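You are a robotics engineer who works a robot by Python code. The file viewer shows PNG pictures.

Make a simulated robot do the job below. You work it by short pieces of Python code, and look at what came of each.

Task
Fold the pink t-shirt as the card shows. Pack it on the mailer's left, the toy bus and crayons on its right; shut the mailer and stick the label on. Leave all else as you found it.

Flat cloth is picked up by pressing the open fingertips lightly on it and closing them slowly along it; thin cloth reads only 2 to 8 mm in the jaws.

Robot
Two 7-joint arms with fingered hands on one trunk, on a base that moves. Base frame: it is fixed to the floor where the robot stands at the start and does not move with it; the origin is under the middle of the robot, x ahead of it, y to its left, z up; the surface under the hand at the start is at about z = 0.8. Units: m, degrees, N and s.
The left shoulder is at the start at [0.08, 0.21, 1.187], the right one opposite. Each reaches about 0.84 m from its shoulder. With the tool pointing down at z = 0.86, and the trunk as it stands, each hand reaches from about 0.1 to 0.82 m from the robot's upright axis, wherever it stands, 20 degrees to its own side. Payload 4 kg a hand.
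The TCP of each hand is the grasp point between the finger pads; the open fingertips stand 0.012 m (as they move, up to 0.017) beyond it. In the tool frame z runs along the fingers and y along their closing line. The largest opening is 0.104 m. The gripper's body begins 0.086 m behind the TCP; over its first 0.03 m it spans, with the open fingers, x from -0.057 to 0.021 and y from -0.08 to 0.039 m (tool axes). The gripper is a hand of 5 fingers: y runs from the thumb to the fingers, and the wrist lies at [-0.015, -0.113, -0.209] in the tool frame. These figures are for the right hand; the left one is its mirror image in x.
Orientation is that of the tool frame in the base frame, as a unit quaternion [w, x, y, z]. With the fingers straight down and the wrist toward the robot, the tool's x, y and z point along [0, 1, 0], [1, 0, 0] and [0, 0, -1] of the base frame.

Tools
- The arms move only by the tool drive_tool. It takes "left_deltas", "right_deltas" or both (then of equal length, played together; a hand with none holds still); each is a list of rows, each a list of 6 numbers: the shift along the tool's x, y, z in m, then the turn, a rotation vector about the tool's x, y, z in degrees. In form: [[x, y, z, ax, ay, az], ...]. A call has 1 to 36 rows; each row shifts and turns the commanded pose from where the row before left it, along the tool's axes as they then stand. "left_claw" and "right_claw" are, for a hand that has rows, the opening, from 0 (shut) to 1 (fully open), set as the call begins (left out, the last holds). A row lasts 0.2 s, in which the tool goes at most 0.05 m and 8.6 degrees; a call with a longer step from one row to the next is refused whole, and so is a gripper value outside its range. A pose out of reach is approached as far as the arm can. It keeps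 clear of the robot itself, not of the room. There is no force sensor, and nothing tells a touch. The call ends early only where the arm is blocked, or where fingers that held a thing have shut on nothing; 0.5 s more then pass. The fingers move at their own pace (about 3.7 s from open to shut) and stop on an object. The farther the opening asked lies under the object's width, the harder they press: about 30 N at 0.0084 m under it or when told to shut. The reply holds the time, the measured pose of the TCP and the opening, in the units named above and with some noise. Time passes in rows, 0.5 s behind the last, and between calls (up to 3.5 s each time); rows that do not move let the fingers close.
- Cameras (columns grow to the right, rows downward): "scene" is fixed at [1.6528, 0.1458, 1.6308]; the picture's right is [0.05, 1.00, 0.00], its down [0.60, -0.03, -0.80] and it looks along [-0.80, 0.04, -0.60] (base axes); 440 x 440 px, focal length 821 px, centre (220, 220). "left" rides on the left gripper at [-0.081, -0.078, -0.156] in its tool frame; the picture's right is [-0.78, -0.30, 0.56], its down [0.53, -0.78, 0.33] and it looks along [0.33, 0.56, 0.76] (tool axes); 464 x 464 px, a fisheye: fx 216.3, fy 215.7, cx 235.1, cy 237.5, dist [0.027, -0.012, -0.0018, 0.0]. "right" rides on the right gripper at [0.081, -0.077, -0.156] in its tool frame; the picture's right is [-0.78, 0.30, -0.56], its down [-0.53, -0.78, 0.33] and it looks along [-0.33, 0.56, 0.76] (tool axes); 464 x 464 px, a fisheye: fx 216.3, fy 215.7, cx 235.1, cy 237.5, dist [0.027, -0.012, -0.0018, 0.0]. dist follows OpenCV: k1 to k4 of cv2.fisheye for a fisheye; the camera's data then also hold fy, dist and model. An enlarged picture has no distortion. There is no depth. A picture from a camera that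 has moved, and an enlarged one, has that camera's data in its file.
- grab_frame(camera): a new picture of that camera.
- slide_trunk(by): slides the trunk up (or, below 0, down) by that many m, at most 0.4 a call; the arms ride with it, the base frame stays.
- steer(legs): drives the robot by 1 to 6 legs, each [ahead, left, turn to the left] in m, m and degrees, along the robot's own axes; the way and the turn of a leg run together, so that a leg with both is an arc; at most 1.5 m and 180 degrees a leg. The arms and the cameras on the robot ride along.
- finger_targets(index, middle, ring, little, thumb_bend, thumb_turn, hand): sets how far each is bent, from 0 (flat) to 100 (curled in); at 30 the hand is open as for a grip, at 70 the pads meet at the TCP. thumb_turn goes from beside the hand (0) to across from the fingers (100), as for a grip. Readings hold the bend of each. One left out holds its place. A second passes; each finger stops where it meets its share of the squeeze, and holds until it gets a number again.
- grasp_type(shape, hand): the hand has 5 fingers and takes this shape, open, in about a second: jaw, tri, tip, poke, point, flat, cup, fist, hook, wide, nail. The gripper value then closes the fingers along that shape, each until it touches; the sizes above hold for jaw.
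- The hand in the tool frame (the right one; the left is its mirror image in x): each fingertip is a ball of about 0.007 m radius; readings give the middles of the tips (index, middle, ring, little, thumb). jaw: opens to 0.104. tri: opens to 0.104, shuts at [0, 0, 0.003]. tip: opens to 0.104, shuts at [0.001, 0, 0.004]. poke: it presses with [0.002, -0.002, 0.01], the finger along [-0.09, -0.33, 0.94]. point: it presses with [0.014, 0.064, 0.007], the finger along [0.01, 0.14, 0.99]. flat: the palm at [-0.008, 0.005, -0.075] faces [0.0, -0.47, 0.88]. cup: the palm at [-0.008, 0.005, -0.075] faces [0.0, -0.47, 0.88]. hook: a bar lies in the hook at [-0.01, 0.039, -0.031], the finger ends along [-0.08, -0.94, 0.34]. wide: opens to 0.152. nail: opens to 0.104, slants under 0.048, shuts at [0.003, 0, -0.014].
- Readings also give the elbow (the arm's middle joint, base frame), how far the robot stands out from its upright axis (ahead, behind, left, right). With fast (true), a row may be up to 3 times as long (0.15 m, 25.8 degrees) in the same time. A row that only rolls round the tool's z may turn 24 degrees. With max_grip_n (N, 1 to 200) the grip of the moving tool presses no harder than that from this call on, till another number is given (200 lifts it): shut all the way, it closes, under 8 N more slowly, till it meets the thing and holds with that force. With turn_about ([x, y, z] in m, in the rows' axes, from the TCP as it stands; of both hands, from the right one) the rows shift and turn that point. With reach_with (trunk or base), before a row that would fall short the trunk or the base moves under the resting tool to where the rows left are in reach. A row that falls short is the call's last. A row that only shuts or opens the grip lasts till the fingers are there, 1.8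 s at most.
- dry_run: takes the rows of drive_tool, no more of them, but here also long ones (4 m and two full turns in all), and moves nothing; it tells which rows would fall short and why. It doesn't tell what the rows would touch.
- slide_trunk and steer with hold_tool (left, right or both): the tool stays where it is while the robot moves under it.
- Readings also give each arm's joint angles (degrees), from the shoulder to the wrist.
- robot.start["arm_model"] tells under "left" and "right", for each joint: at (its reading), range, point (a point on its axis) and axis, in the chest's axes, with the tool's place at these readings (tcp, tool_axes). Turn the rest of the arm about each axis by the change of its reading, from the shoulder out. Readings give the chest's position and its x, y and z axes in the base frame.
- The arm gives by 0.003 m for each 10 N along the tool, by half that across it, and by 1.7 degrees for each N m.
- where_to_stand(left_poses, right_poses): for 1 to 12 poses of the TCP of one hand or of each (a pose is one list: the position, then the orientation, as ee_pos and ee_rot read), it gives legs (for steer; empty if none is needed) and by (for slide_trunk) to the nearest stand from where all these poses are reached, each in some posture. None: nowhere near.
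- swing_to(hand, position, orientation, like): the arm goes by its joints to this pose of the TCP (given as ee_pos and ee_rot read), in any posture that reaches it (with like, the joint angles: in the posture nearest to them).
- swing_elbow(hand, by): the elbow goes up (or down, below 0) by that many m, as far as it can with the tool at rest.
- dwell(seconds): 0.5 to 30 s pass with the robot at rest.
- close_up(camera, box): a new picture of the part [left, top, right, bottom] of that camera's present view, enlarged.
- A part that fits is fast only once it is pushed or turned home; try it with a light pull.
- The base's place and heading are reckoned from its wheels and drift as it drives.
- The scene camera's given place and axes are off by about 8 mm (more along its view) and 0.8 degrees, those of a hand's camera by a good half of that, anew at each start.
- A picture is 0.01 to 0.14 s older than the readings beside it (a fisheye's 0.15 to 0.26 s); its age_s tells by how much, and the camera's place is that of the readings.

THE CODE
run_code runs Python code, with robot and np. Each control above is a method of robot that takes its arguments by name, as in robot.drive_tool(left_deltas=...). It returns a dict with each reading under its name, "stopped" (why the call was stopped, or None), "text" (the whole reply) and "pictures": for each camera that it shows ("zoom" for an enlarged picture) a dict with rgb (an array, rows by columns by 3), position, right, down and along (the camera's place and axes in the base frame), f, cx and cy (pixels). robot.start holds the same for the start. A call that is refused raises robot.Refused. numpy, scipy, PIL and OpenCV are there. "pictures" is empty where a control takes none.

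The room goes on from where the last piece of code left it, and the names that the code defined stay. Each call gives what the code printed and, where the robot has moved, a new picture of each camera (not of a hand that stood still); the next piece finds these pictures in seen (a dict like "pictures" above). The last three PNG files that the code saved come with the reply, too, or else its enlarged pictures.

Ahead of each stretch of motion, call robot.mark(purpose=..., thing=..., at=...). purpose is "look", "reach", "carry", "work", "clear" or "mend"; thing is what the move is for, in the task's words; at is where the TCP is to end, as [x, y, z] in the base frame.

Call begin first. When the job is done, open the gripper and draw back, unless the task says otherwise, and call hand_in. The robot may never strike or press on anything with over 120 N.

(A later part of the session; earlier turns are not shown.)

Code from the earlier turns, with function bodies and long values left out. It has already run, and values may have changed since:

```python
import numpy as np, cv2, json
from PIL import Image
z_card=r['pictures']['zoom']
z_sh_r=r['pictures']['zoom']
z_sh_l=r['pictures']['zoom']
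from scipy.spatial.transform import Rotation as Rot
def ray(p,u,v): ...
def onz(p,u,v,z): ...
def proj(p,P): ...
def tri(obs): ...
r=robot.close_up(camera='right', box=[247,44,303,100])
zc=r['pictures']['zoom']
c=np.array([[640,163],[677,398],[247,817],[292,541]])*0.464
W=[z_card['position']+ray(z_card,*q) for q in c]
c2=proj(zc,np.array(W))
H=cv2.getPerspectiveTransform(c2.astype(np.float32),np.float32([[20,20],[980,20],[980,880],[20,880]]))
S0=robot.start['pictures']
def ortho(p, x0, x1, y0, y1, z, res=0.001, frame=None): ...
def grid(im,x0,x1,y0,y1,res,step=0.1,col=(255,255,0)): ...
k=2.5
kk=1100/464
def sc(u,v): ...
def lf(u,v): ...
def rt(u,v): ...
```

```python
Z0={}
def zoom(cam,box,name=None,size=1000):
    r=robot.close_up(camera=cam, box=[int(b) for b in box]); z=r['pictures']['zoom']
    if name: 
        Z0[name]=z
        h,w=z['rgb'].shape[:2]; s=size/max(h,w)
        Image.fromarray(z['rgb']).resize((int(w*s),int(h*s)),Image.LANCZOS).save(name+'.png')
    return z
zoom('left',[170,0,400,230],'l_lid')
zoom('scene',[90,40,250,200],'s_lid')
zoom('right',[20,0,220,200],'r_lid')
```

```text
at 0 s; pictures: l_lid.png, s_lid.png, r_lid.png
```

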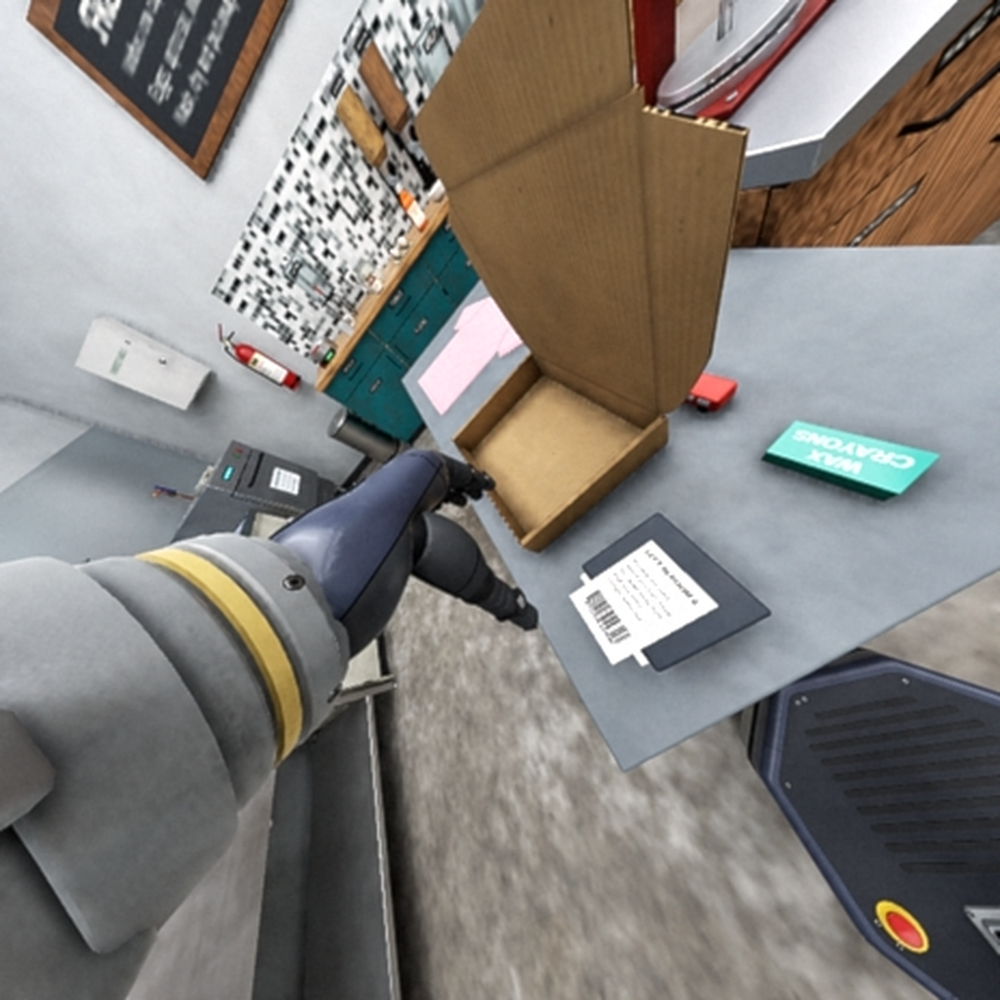

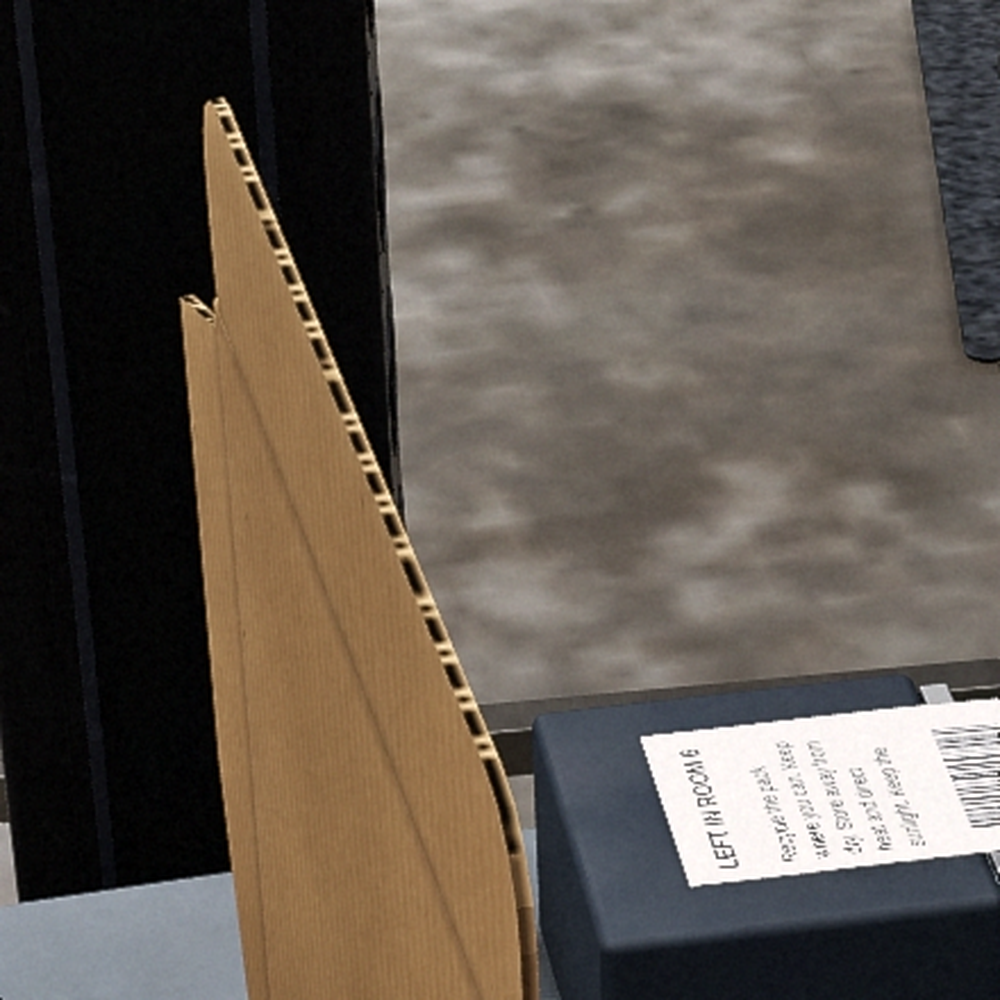

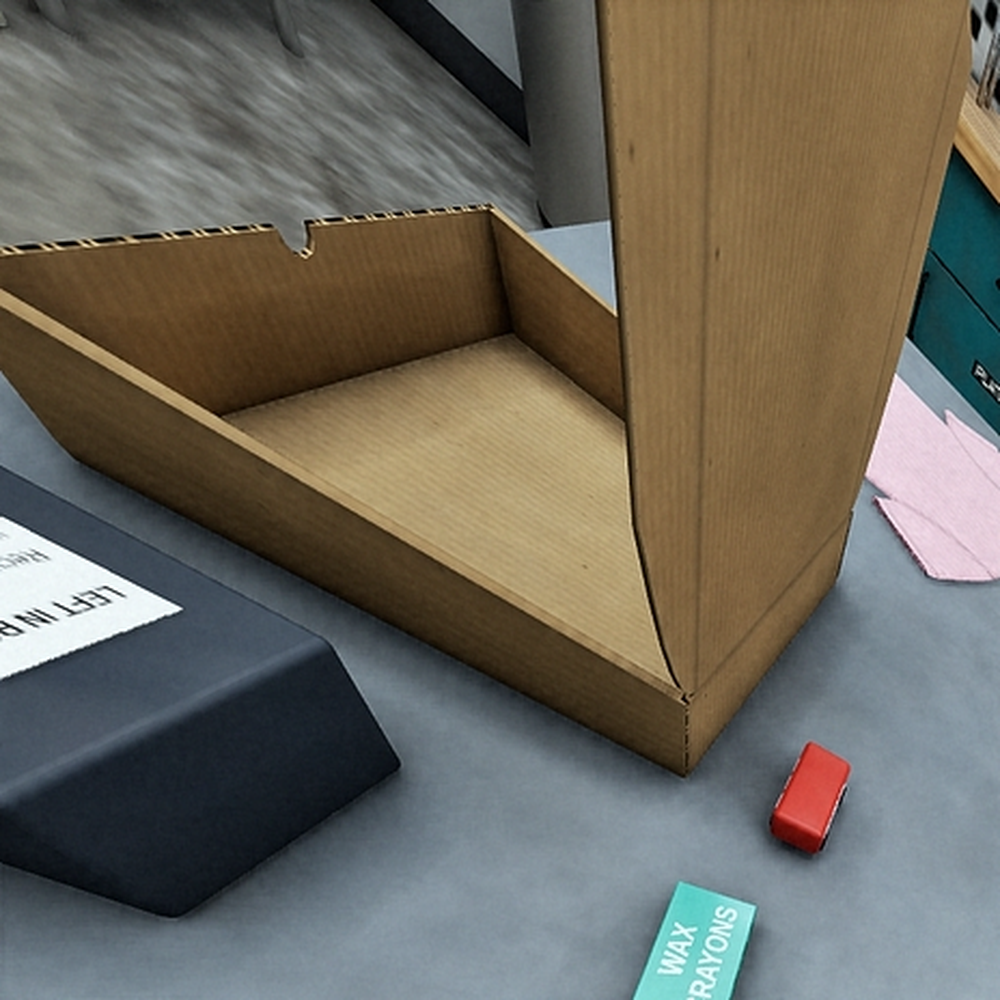

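```python
def zp(name,u,v,size=1000):
    z=Z0[name]; h,w=z['rgb'].shape[:2]; s=size/max(h,w)
    return (z,(u+.5)/s-.5,(v+.5)/s-.5)
TH=np.radians(12.0)
RT=np.array([[np.sin(TH),np.cos(TH),0],[-np.cos(TH),np.sin(TH),0],[0,0,1]]) # columns: ahead, left, up
OT=np.array([0.333,0.341,0])
def toT(P): return (np.asarray(P)-OT)@RT
def frT(P): return np.asarray(P)@RT.T+OT
def show(n,o):
    X,e=tri(o); print(n,'base',X,'T',toT(X),np.round(e,4)); return X
show('lid corner near',[zp('l_lid',638,90),zp('s_lid',217,305)])
show('flap outer top',[zp('l_lid',748,128),zp('s_lid',185,297)])
show('hinge near',[zp('l_lid',664,415),zp('r_lid',690,698)])
show('box back near bottom',[zp('l_lid',667,443),zp('r_lid',686,777)])
show('flap knee',[zp('l_lid',711,360),zp('r_lid',634,525)])
show('front far top',[zp('l_lid',452,440),zp('r_lid',490,205),sc(964,893)])
show('inner far front bottom',[zp('l_lid',470,456),zp('r_lid',511,333)])
show('front near bottom',[zp('l_lid',539,551),zp('r_lid',78,460)])
show('label corner',[zp('l_lid',650,540),zp('r_lid',183,609),sc(501,455)])
show('tuck far top',[zp('l_lid',415,118),zp('s_lid',518,860)])
show('front near top',[sc(742,525),lf(603,655)])
show('back far top',[sc(463,995),lf(617,277)])
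zoom('scene',[40,180,170,310],'s_toys')
zoom('right',[70,110,200,240],'r_toys')
zoom('left',[270,230,430,390],'l_label')
```

```text
lid corner near base [0.6753 0.0718 1.1195] T [0.3345 0.2789 1.1195] [0.0018 0.0018]
flap outer top base [0.6214 0.0602 1.0942] T [0.3346 0.2237 1.0942] [0.0027 0.0027]
hinge near base [0.6627 0.0716 0.8659] T [0.3321 0.2665 0.8659] [0.0014 0.0014]
box back near bottom base [0.6586 0.0714 0.8005] T [0.3314 0.2625 0.8005] [0.0018 0.0018]
flap knee base [0.6151 0.0632 0.9767] T [0.3304 0.2182 0.9767] [0.0018 0.0018]
front far top base [0.9326 0.3975 0.8639] T [0.0694 0.5982 0.8639] [0.0021 0.0024 0.0017]
inner far front bottom base [0.9282 0.4002 0.798 ] T [0.0658 0.5945 0.798 ] [0.0052 0.0052]
front near bottom base [0.6054 0.3277 0.8015] T [0.0696 0.2637 0.8015] [0.0007 0.0007]
label corner base [0.5307 0.1766 0.8704] T [0.2019 0.1592 0.8704] [0.0007 0.0031 0.0033]
tuck far top base [0.9732 0.1325 1.1757] T [0.3371 0.5828 1.1757] [0.0036 0.0036]
front near top base [0.6101 0.326  0.8632] T [0.0723 0.2679 0.8632] [0.0018 0.0018]
back far top base [0.9836 0.1425 0.8594] T [0.3294 0.5951 0.8594] [0.0028 0.0028]
at 0 s; pictures: s_toys.png, r_toys.png, l_label.png
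```

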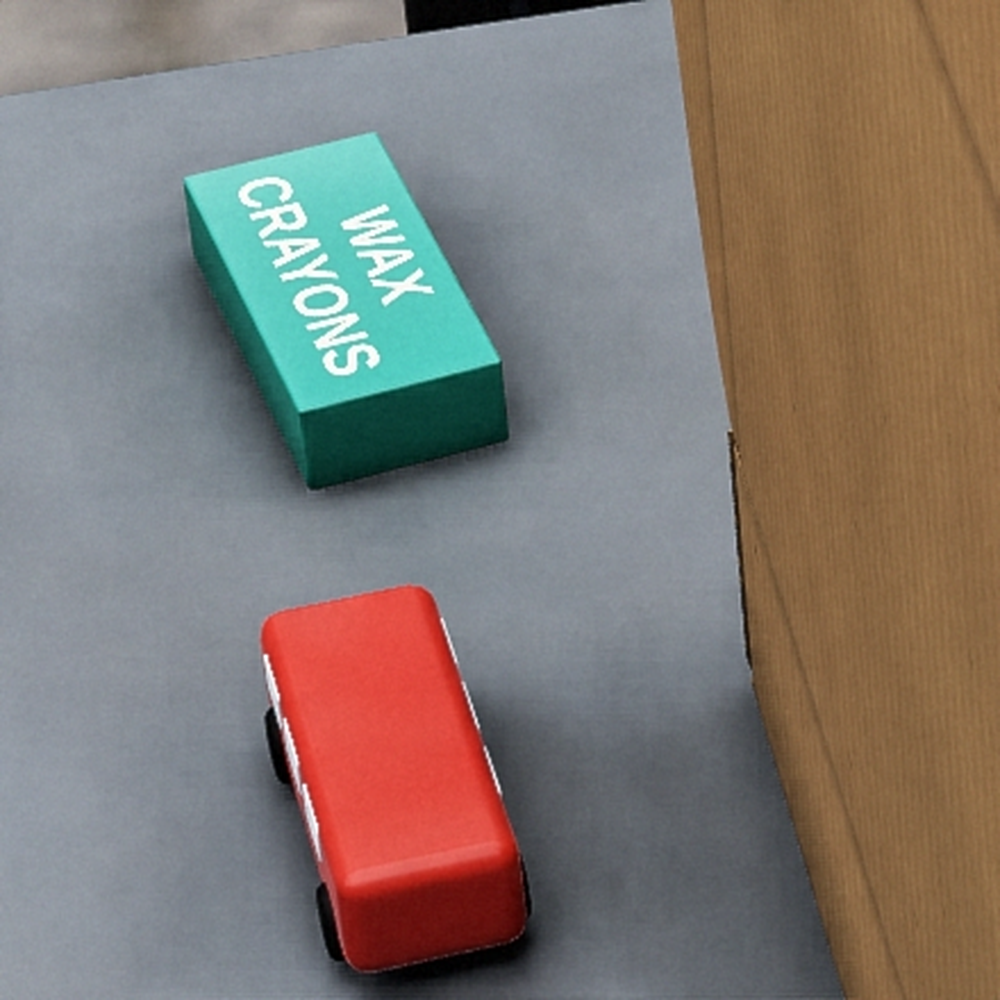

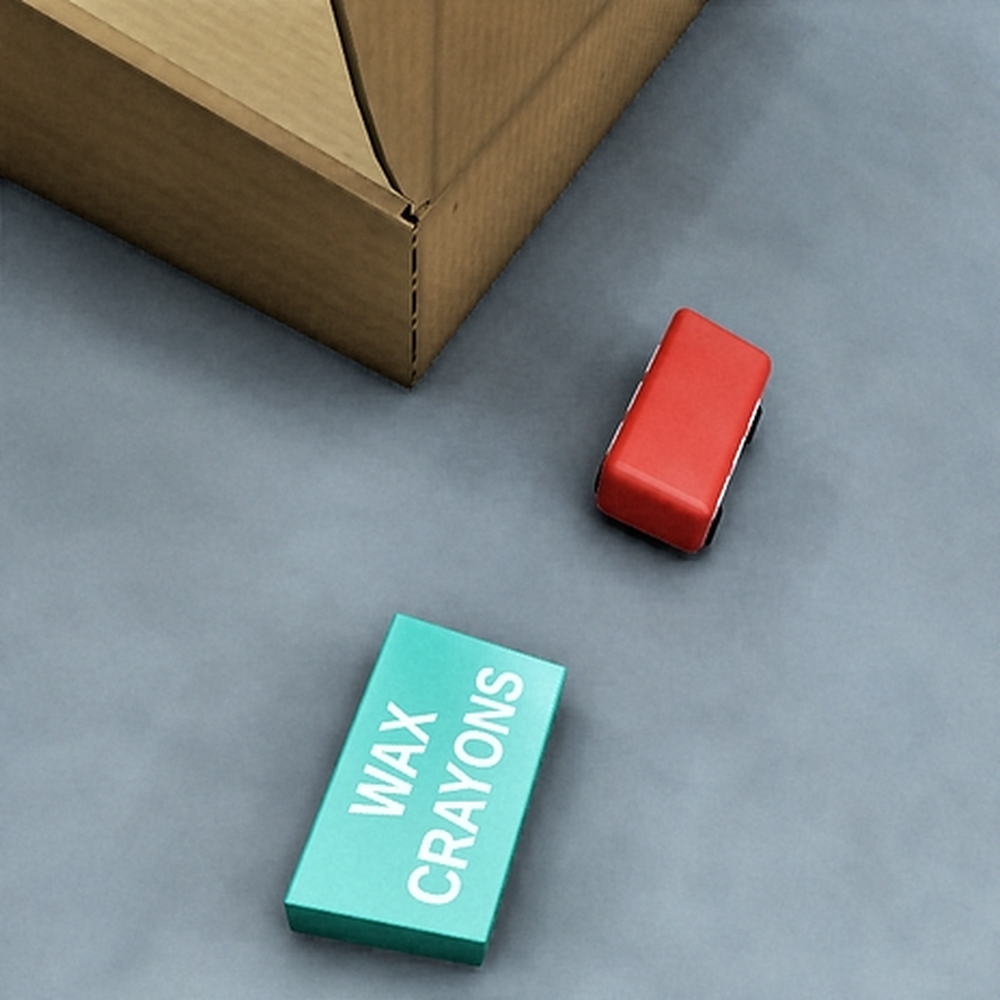

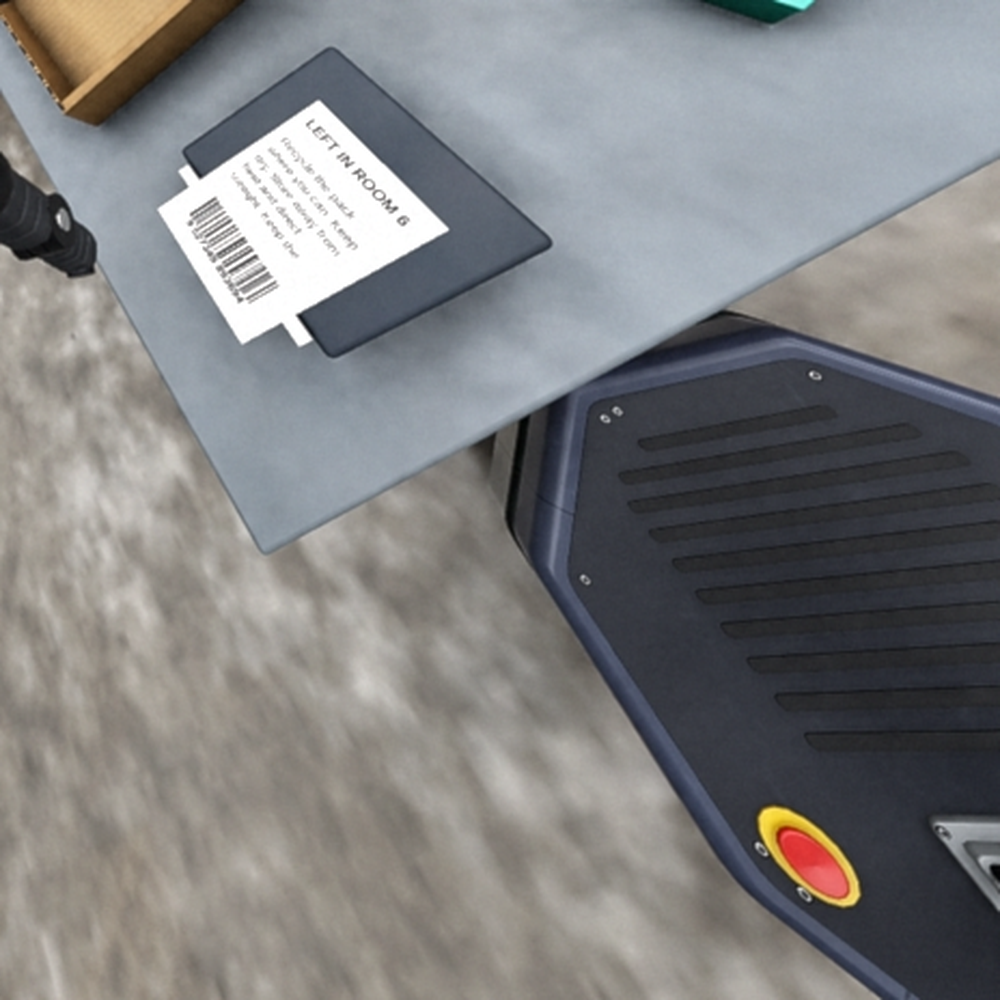

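```python
cr=[show('cr',[zp('s_toys',377,132),zp('r_toys',285,904)]),show('cr',[zp('s_toys',184,178),zp('r_toys',488,942)]),
show('cr',[zp('s_toys',301,412),zp('r_toys',566,667)]),show('cr',[zp('s_toys',501,362),zp('r_toys',397,613)])]
print(np.linalg.norm(cr[0]-cr[1]),np.linalg.norm(cr[1]-cr[2]),toT(np.mean(cr,0)))
bs=[show('bus',[zp('s_toys',423,586),zp('r_toys',608,465)]),show('bus',[zp('s_toys',264,617),zp('r_toys',710,512)]),
show('bus',[zp('s_toys',347,884),zp('r_toys',772,362)]),show('bus',[zp('s_toys',513,853),zp('r_toys',682,308)])]
print(np.linalg.norm(bs[0]-bs[1]),np.linalg.norm(bs[1]-bs[2]),toT(np.mean(bs,0)))
Z0['shr']=z_sh_r; Z0['shl']=z_sh_l
def sh(name,u,v,z=0.805):
    p,a,b=zp(name,u,v); return toT(onz(p,a,b,z))
for n,q in dict(hemL=(287,712),hemR=(414,891),armpitL=(508,436),slvLlow=(480,437),slvLup=(535,326),armpitR=(711,550),slvRlow=(718,582),tablecorner=(202,707)).items(): print(n,sh('shl',*q))
for n,q in dict(armpitL=(514,412),slvLlow=(509,373),slvLup=(630,470),neckL=(712,693),neckR=(691,758),slvRup=(475,763),slvRlow=(341,573),armpitR=(380,580)).items(): print(n,sh('shr',*q))
show('slvLlow',[zp('shl',480,437),zp('shr',509,373)]);show('slvRlow',[zp('shl',718,582),zp('shr',341,573)])
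print('card', sh('shr',795,965,0.8), sh('shr',850,1000,0.8), sh('shr',845,730,0.82))
```

```text
cr base [ 0.4865 -0.0161  0.813 ] T [0.3812 0.0759 0.813 ] [0.0006 0.0006]
cr base [ 0.5029 -0.0581  0.8135] T [0.4257 0.0832 0.8135] [0.0002 0.0002]
cr base [ 0.592  -0.0245  0.8156] T [0.4113 0.1774 0.8156] [0.0002 0.0002]
cr base [0.5763 0.017  0.8153] T [0.3675 0.1706 0.8153] [0.0007 0.0007]
0.045135034354036555 0.09525986067226726 [0.3964 0.1268 0.8143]
bus base [0.6625 0.0067 0.8247] T [0.3955 0.2528 0.8247] [0.0003 0.0003]
bus base [ 0.6716 -0.0247  0.8254] T [0.4281 0.2552 0.8254] [0.0003 0.0003]
bus base [ 0.7524 -0.0028  0.8255] T [0.4235 0.3387 0.8255] [0.001 0.001]
bus base [0.7449 0.0292 0.8255] T [0.3906 0.3381 0.8255] [0.0002 0.0002]
0.03275199157353037 0.08365378336039815 [0.4094 0.2962 0.8252]
hemL [0.0662 1.1423 0.805 ]
hemR [0.0675 0.8192 0.805 ]
armpitL [0.3194 1.1366 0.805 ]
slvLlow [0.3089 1.1766 0.805 ]
slvLup [0.3964 1.2253 0.805 ]
armpitR [0.3215 0.8123 0.805 ]
slvRlow [0.309  0.7842 0.805 ]
tablecorner [0.007  1.2932 0.805 ]
armpitL [0.3283 1.172  0.805 ]
slvLlow [0.3127 1.2211 0.805 ]
slvLup [0.405 1.266 0.805]
neckL [0.5149 1.0559 0.805 ]
neckR [0.5152 0.9449 0.805 ]
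slvRup [0.4077 0.7391 0.805 ]
slvRlow [0.3126 0.8048 0.805 ]
armpitR [0.3273 0.8302 0.805 ]
slvLlow base [1.5692 0.2835 0.8048] T [0.3132 1.1972 0.8048] [0.0068 0.0068]
slvRlow base [1.1758 0.2008 0.8041] T [0.3124 0.7953 0.8041] [0.0048 0.0048]
card [0.6224 0.8264 0.8   ] [0.669  0.8425 0.8   ] [0.6181 1.1509 0.82  ]
at 0 s; pictures: none, as the robot has not moved
```

```python
from scipy.optimize import least_squares
AM=robot.start['arm_model']
def q2R(q): return Rot.from_quat([q[1],q[2],q[3],q[0]]).as_matrix()
def R2q(R):
    x,y,z,w=Rot.from_matrix(R).as_quat(); return [float(w),float(x),float(y),float(z)]
def fk(h,q):
    m=AM[h]; R=np.eye(3); t=np.zeros(3); pts=[]
    for i in range(7):
        a=np.array(m['axis'][i]);a=a/np.linalg.norm(a); p=np.array(m['point'][i])
        pts.append(R@p+t)
        Ri=Rot.from_rotvec(a*np.radians(q[i]-m['at'][i])).as_matrix()
        t=R@(p-Ri@p)+t; R=R@Ri
    return R@np.array(m['tcp'])+t, R@np.array(m['tool_axes']).T, np.array(pts)
for h in ['left','right']:
    P=np.array(AM[h]['point']); print(h,np.linalg.norm(P[3]-P[1]),np.linalg.norm(P[5]-P[3]),np.linalg.norm(P[6]-P[5]))
    p,R,pts=fk(h,AM[h]['at']); print(p,R,(pts-p)@R)
def ik(h,p,R,q0=None,w=0.02):
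    m=AM[h]; q0=np.array(m['at'] if q0 is None else q0,float); lo,hi=np.array(m['range']).T
    def f(q):
        pp,RR,_=fk(h,q)
        return np.r_[(pp-p)*100,Rot.from_matrix(RR.T@R).as_rotvec()*20,w*np.radians(q-q0)]
    s=least_squares(f,np.clip(q0,lo+3.1,hi-3.1),bounds=(lo+3,hi-3))
    pp,RR,pts=fk(h,s.x)
    return s.x,np.linalg.norm(pp-p),np.degrees(np.linalg.norm(Rot.from_matrix(RR.T@R).as_rotvec())),pts
R0=np.array([[0,1,0],[1,0,0],[0,0,-1.]]).T
def Rz(a): return Rot.from_euler('z',a,degrees=True).as_matrix()
def Ry(a): return Rot.from_euler('y',a,degrees=True).as_matrix()
def Rx(a): return Rot.from_euler('x',a,degrees=True).as_matrix()
def ori(yaw=0,fwd=0,side=0):
    # yaw about vertical, then fingers tipped ahead by fwd, then tipped to the left by side
    return Rx(side)@Ry(-fwd)@Rz(yaw)@R0
print(ori(0,20,0)[:,2],ori(0,0,20)[:,2],ori(-90)[:,1])
def test(h,pT,R,stand,ch=1.187,q0=None):
    Rb=Rz(stand[2]); p=Rb.T@(np.array(pT)-np.array([stand[0],stand[1],0]))-np.array([0.003,0,ch])
    q,e,ea,pts=ik(h,p,Rb.T@R,q0)
    W=(pts+np.array([0.003,0,ch]))@Rb.T+np.array([stand[0],stand[1],0])
    print(h,np.array(pT),'err %.3f %.1f'%(e,ea),np.round(q),'elbow',W[3].round(2),'wrist',W[5].round(2)); return q
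for stand in [(-0.28,0.92,0),(-0.28,0.98,-15)]:
    print(stand)
    for fw in [15,25]:
        test('left',[0.40,1.24,0.81],ori(-90,fw),stand)
        test('left',[0.40,0.92,0.83],ori(-90,fw),stand)
        test('left',[0.40,0.745,0.81],ori(-90,fw),stand)
    test('right',[0.09,1.145,0.81],ori(90,10),stand)
    test('right',[0.09,0.835,0.81],ori(90,10),stand)
```

```text
left 0.30060405852216965 0.30070655130874685 0.0699412610695575
[ 0.5399  0.2769 -0.1597] [[ 0.0003  1.      0.0039]
 [ 1.     -0.0003 -0.0003]
 [-0.0003  0.0039 -1.    ]] [[-0.0672 -0.4623 -0.2318]
 [-0.0672 -0.4624 -0.1618]
 [-0.0112 -0.4084 -0.1165]
 [ 0.1243 -0.298   0.0016]
 [ 0.0815 -0.2485 -0.0714]
 [ 0.015  -0.1135 -0.2092]
 [ 0.015  -0.0714 -0.1533]]
right 0.3007570614299854 0.3006810103747824 0.07002092544375574
[ 0.4647 -0.1917 -0.19  ] [[ 0.0001  1.      0.0033]
 [ 1.     -0.0001  0.0003]
 [ 0.0003  0.0033 -1.    ]] [[-0.0184 -0.3871 -0.2616]
 [-0.0184 -0.3872 -0.1916]
 [-0.0803 -0.3373 -0.1493]
 [-0.2332 -0.2375 -0.0436]
 [-0.1579 -0.2099 -0.0999]
 [-0.015  -0.1135 -0.2092]
 [-0.0151 -0.0714 -0.1532]]
[ 0.342   0.     -0.9397] [ 0.      0.342  -0.9397] [ 0. -1.  0.]
(-0.28, 0.92, 0)
left [0.4  1.24 0.81] err 0.013 4.2 [  23.   71.  -24.    5.   64.  -76. -125.] elbow [0.05 1.24 1.07] wrist [0.33 1.34 1.02]
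left [0.4  0.92 0.83] err 0.000 0.0 [ -6.  68. -31.  16.  66. -63. -93.] elbow [0.07 1.11 1.06] wrist [0.36 1.03 1.04]
left [0.4   0.745 0.81 ] err 0.027 6.7 [-25.  71. -25.   5.  60. -44. -85.] elbow [0.05 1.02 1.07] wrist [0.31 0.87 1.01]
left [0.4  1.24 0.81] err 0.001 0.2 [  24.   70.  -22.    5.   67.  -74. -133.] elbow [0.05 1.25 1.07] wrist [0.32 1.35 1.01]
left [0.4  0.92 0.83] err 0.000 0.0 [  2.  59. -41.  36.  66. -56. -88.] elbow [0.05 1.15 1.02] wrist [0.33 1.03 1.03]
left [0.4   0.745 0.81 ] err 0.013 2.9 [-27.  70. -26.   5.  60. -38. -90.] elbow [0.05 1.01 1.07] wrist [0.3  0.87 1.  ]
right [0.09  1.145 0.81 ] err 0.000 0.0 [-10.  55. -81.  75.  50. -51.  -9.] elbow [0.04 0.73 1.01] wrist [0.07 1.03 1.02]
right [0.09  0.835 0.81 ] err 0.000 0.0 [  67.   46. -103.  109.   67.  -62.  -53.] elbow [-0.13  0.5   0.98] wrist [0.07 0.72 1.02]
(-0.28, 0.98, -15)
left [0.4  1.24 0.81] err 0.000 0.0 [  44.   60.  -32.   29.   67.  -83. -113.] elbow [0.07 1.29 1.02] wrist [0.36 1.35 1.02]
left [0.4  0.92 0.83] err 0.000 0.0 [ 15.  57. -42.  42.  64. -64. -76.] elbow [0.1  1.18 1.01] wrist [0.36 1.03 1.04]
left [0.4   0.745 0.81 ] err 0.011 2.7 [-15.  71. -27.   5.  59. -45. -80.] elbow [0.1  1.03 1.07] wrist [0.34 0.87 1.02]
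left [0.4  1.24 0.81] err 0.000 0.0 [  50.   52.  -34.   44.   68.  -78. -115.] elbow [0.03 1.3  0.99] wrist [0.33 1.35 1.01]
left [0.4  0.92 0.83] err 0.000 0.0 [ 21.  52. -50.  54.  61. -56. -73.] elbow [0.08 1.2  0.99] wrist [0.33 1.03 1.03]
left [0.4   0.745 0.81 ] err 0.000 0.0 [-13.  67. -36.  13.  60. -40. -76.] elbow [0.09 1.04 1.05] wrist [0.33 0.86 1.01]
right [0.09  1.145 0.81 ] err 0.000 0.0 [-16.  54. -78.  73.  58. -51. -24.] elbow [-0.01  0.74  1.01] wrist [0.07 1.03 1.02]
right [0.09  0.835 0.81 ] err 0.000 0.0 [ 48.  40. -84.  97.  70. -74. -68.] elbow [-0.19  0.58  0.96] wrist [0.07 0.72 1.02]
at 0 s; pictures: none, as the robot has not moved
```

```python
LOG=[]
def st(r,keys=('time_s','left_ee_pos','left_gripper_width','right_ee_pos','right_gripper_width','robot x, y, heading','stopped')):
    global last; last=r
    print({k:r.get(k) for k in keys})
robot.mark(purpose='reach',thing='pink t-shirt',at=[float(v) for v in frT([0.40,1.24,0.95])])
r=robot.steer(legs=[[0,0.66,0]]); st(r); print(r['text'])
```

```text
{'time_s': 3.9, 'left_ee_pos': [0.5409, 0.9295, 1.0254], 'left_gripper_width': 0.1037, 'right_ee_pos': [0.4689, 0.4603, 0.9945], 'right_gripper_width': 0.1037, 'robot x, y, heading': [-0.0016, 0.6524, 0.3], 'stopped': None}
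time_s: 3.9
left_ee_pos: [0.5409, 0.9295, 1.0254]
left_ee_rot: [-0.001, 0.705, 0.71, -0.001]
left_gripper_width: 0.1037
left_shape: jaw
left_bend: [30.0, 30.0, 30.0, 30.0, 30.0, 97.0]
left_fingertips: [[-0.0066, 0.0576, 0.0029], [0.0105, 0.0589, 0.0043], [0.0284, 0.0594, 0.0], [0.0433, 0.057, -0.019], [0.0002, -0.0588, 0.0022]]
left_joint angles: [46.0, 59.9, -45.2, 98.4, 40.8, -98.2, 19.2]
left_elbow: [0.24, 1.053, 1.025]
right_ee_pos: [0.4689, 0.4603, 0.9945]
right_ee_rot: [-0.002, 0.705, 0.71, -0.001]
right_gripper_width: 0.1037
right_shape: jaw
right_bend: [30.0, 30.0, 30.0, 30.0, 30.0, 97.0]
right_fingertips: [[0.0063, 0.0581, 0.0027], [-0.0106, 0.0586, 0.0045], [-0.0282, 0.0592, 0.0004], [-0.0433, 0.0571, -0.0195], [0.0006, -0.0594, 0.0022]]
right_joint angles: [51.1, 62.0, -66.1, 118.1, 42.8, -98.3, 45.0]
right_elbow: [0.231, 0.227, 1.04]
trunk travel left (down, up): [-0.562, 0.278]
robot x, y, heading: [-0.0016, 0.6524, 0.3]
stands out: [0.62, 0.27, 0.47, 0.5]
chest position: [0.0007, 0.6483, 1.1873]
chest axes: [[1.0, 0.0073, -0.0026], [-0.0073, 1.0, 0.0012], [0.0026, -0.0012, 1.0]]
at 4 s; pictures: scene, right, left
```

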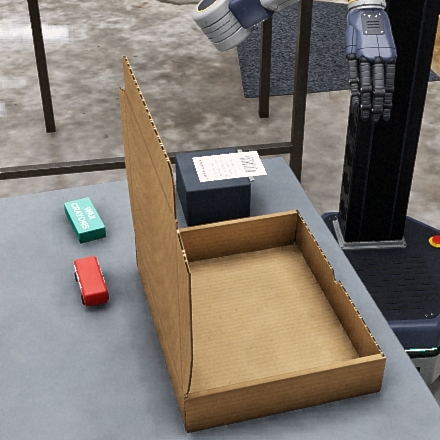

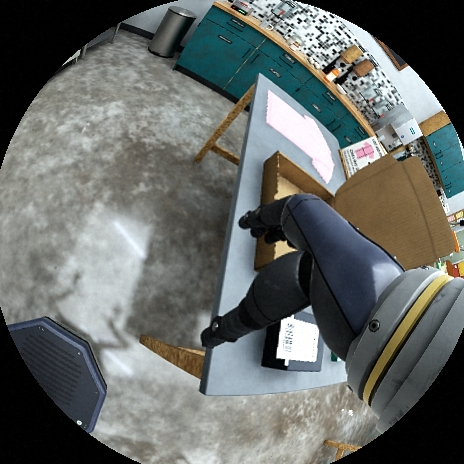

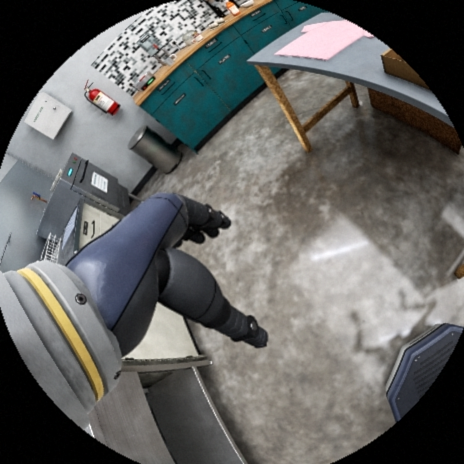

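```python
S1=dict(seen)
for n,(c,u,v) in dict(legL=('left',308,150),legLr=('right',197,158),legR=('right',141,339)).items(): print(n,toT(onz(S1[c],u,v,0.0)))
zoom('right',[250,70,360,190],'r1_shirt'); zoom('right',[325,140,464,290],'r1_lid'); zoom('left',[245,0,395,150],'l1_shirt')
zoom('right',[336,128,392,184],'r1_card')
```

```text
legL [0.0261 1.2945 0.    ]
legLr [0.0371 1.3296 0.    ]
legR [0.0285 0.0405 0.    ]
at 4 s; pictures: r1_lid.png, l1_shirt.png, r1_card.png
```

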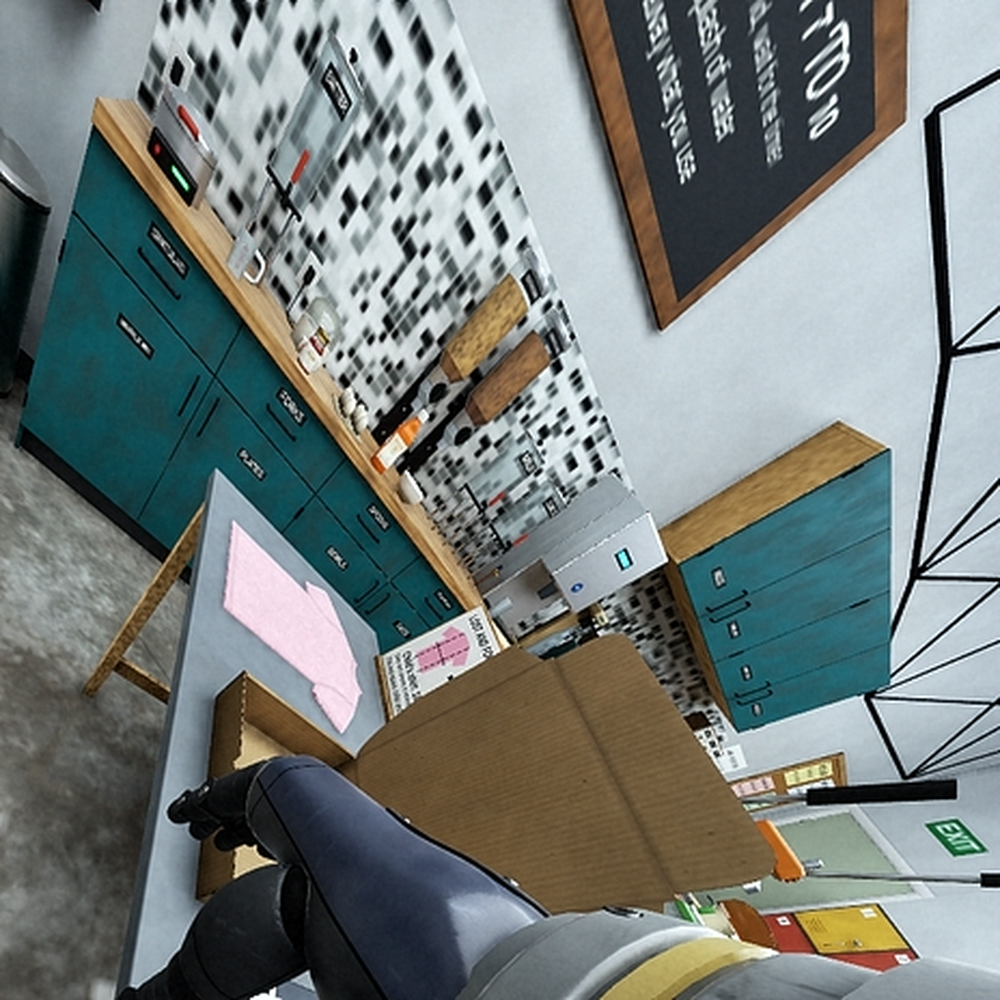

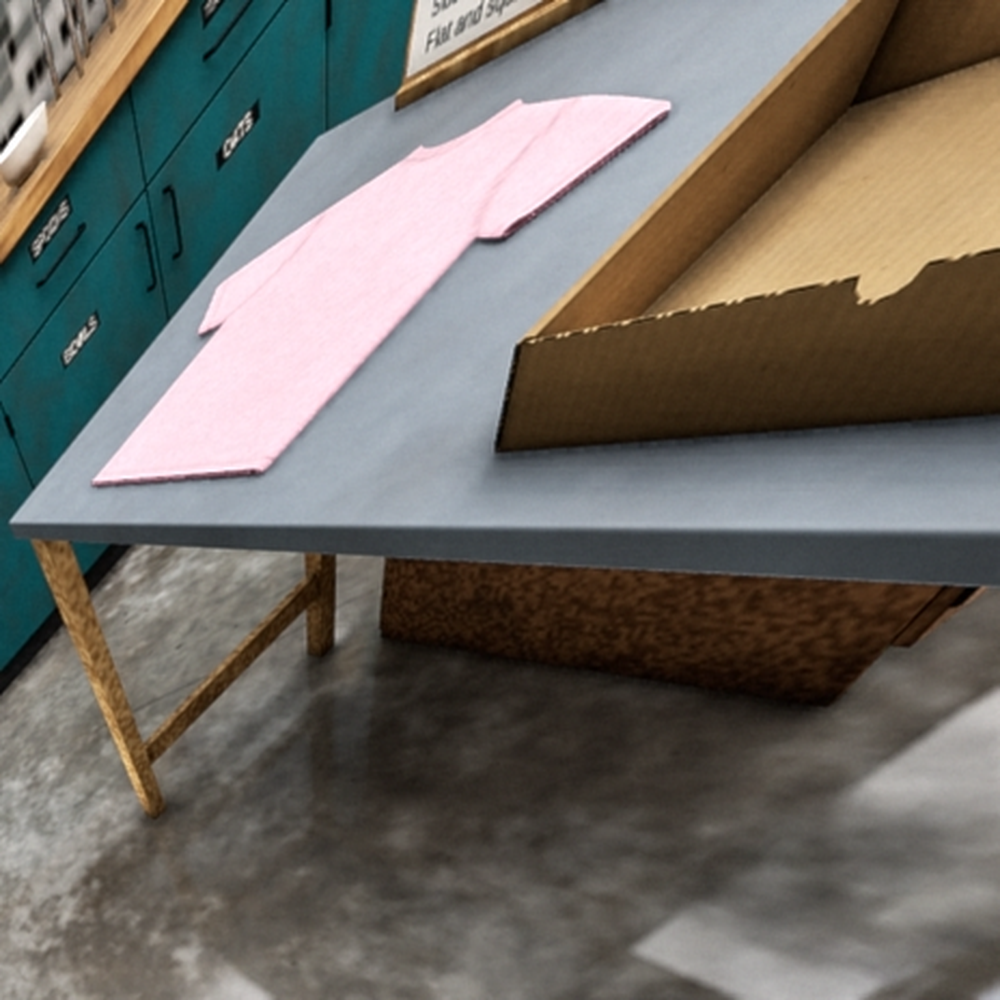

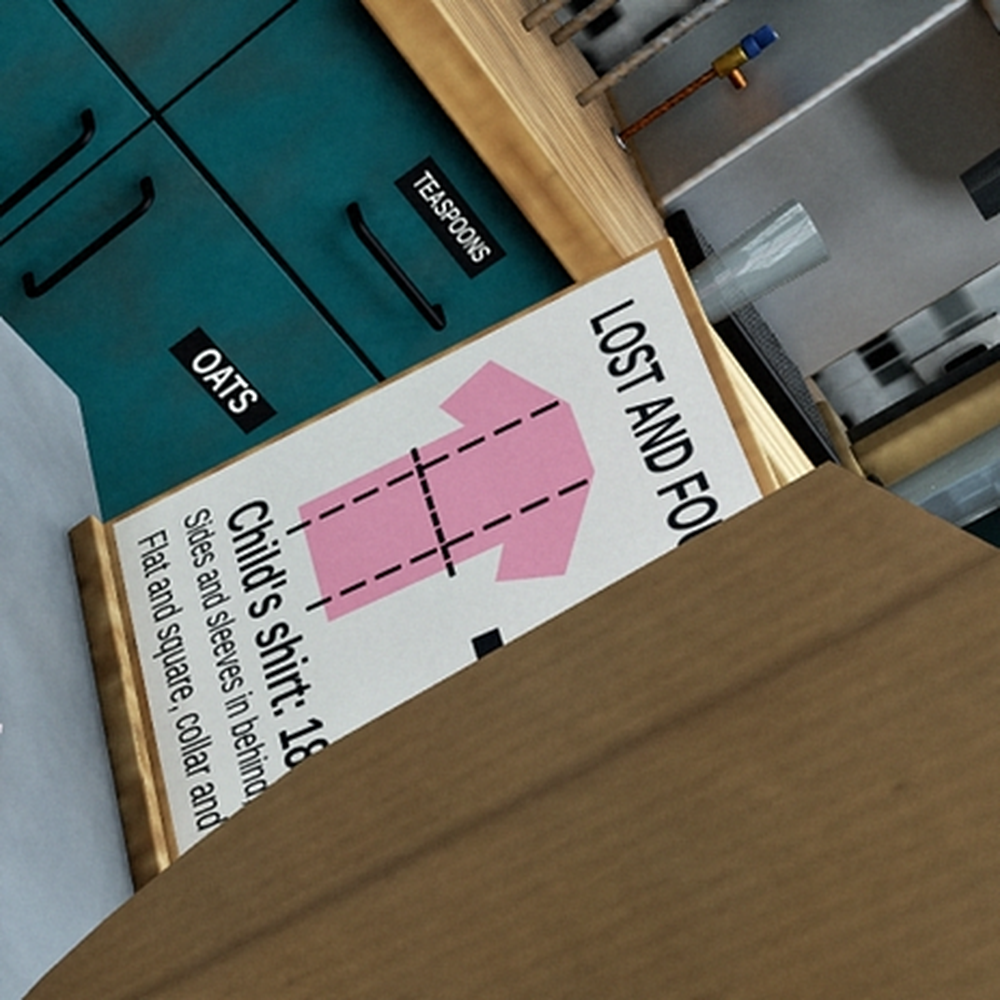

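```python
def poseB(pT,R): return [float(v) for v in frT(pT)]+R2q(RT@R)
r=robot.where_to_stand(left_poses=[poseB([0.40,1.24,0.81],ori(-90,25)),poseB([0.40,0.745,0.81],ori(-90,25))],right_poses=[poseB([0.09,1.145,0.81],ori(90,10)),poseB([0.09,0.835,0.81],ori(90,10))])
print(r['text'])
def basepose(r=None):
    x,y,h=(r or last)['robot x, y, heading']; p=toT([x,y,0]); return np.array([p[0],p[1],h+78.0])
def arc_leg(a,b):
    th=np.radians(b[2]-a[2]); s=np.sinc(th/2/np.pi)
    d=Rz(-(a[2]+np.degrees(th)/2))[:2,:2]@(np.array(b[:2])-np.array(a[:2]))/s
    return [float(d[0]),float(d[1]),float(np.degrees(th))]
def run_legs(a,legs):
    a=np.array(a,float)
    for l in legs:
        th=np.radians(l[2]); d=Rz(a[2]+l[2]/2)[:2,:2]@np.array(l[:2])*np.sinc(th/2/np.pi); a=a+np.r_[d,l[2]]
    return a
print(basepose()); 
if r.get('legs'): print(run_legs(basepose(),r['legs']))
print(arc_leg(basepose(),[-0.28,0.96,-15]))
```

```text
legs: [[1.125, -0.15, 0.0], [0.0, 0.0, -60.0]]
by: 0.0
[-0.3742 -0.2625 78.3   ]
[ 0.0009  0.8087 18.3   ]
[0.8080245839297002, 1.10993598183661, -93.3]
at 4 s; pictures: scene
```

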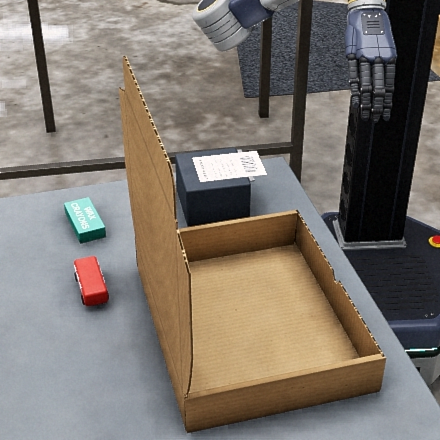

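```python
a=basepose(); mid=[-0.39,0.50,a[2]]; goal=[-0.28,0.96,-15]
legs=[arc_leg(a,mid),arc_leg(mid,goal)]; print(legs)
r=robot.steer(legs=legs); st(r); print(basepose(), r['chest axes'], r['chest position'])
```

```text
[[0.7434892943707281, 0.1701428589169032, 0.0], [0.37510674788898957, 0.37381772975137656, -93.3]]
{'time_s': 12.7, 'left_ee_pos': [1.435, 0.2299, 1.0254], 'left_gripper_width': 0.1037, 'right_ee_pos': [0.9743, 0.3453, 0.995], 'right_gripper_width': 0.1037, 'robot x, y, heading': [1.2025, 0.7956, -94.8], 'stopped': None}
[ -0.2639   0.945  -16.8   ] [[-0.0859, -0.9963, -0.0021], [0.9963, -0.0859, 0.0002], [-0.0004, -0.0021, 1.0]] [1.2053, 0.7938, 1.1873]
at 13 s; pictures: scene, right, left
```

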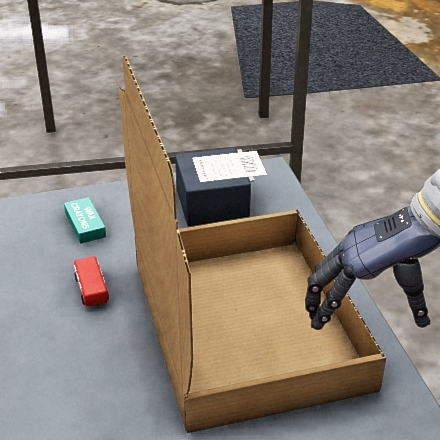

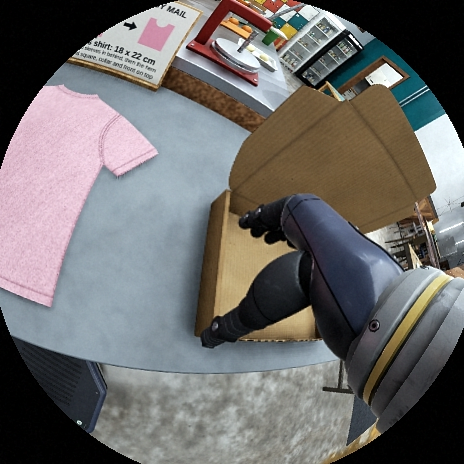

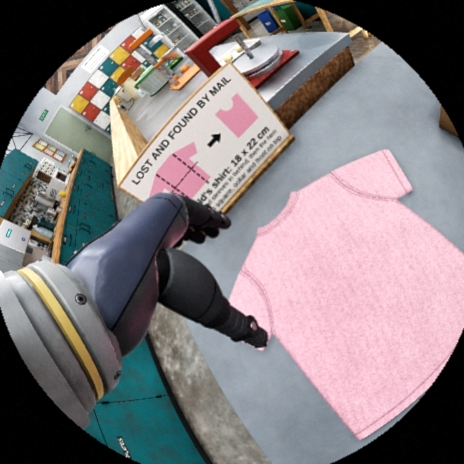

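```python
S2=dict(seen)
def topT(p,x0,x1,y0,y1,z,res=0.0007,step=0.05,fr=None):
    # map as seen from the table's front: up = ahead (X_T), left = +Y_T
    fr=fr or frT
    xs=np.arange(x1,x0,-res); ys=np.arange(y1,y0,-res)
    Y,X=np.meshgrid(ys,xs); P=fr(np.stack([X,Y,np.full_like(X,z)],-1))
    uv=proj(p,P).astype(np.float32)
    im=cv2.remap(p['rgb'],uv[...,0],uv[...,1],cv2.INTER_CUBIC)
    im[((P-p['position'])@p['along'])<0.01]=0
    if step:
        ov=im.copy()
        for x in np.arange(np.ceil(x0/step)*step,x1,step):
            c=int(round((x1-x)/res)); cv2.line(ov,(0,c),(im.shape[1],c),(0,255,255),1)
        for y in np.arange(np.ceil(y0/step)*step,y1,step):
            c=int(round((y1-y)/res)); cv2.line(ov,(c,0),(c,im.shape[0]),(0,255,255),1)
        im=cv2.addWeighted(im,0.7,ov,0.3,0)
        for x in np.arange(np.ceil(x0/step)*step,x1,step):
            c=int(round((x1-x)/res)); cv2.putText(im,f'{x:.2f}',(2,c-2),0,0.4,(255,255,0),1)
        for y in np.arange(np.ceil(y0/step)*step,y1,step):
            c=int(round((y1-y)/res)); cv2.putText(im,f'{y:.2f}',(c+2,12),0,0.4,(255,255,0),1)
    return im
def save(im,n): Image.fromarray(im).save(n+'.png')
save(topT(S2['left'],-0.05,0.70,0.55,1.40,0.803,0.0008),'tl'); save(topT(S2['right'],-0.05,0.70,0.55,1.40,0.803,0.0008),'tr')
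zoom('left',[225,135,335,245],'l2_neck')
```

```text
at 13 s; pictures: tl.png, tr.png, l2_neck.png
```

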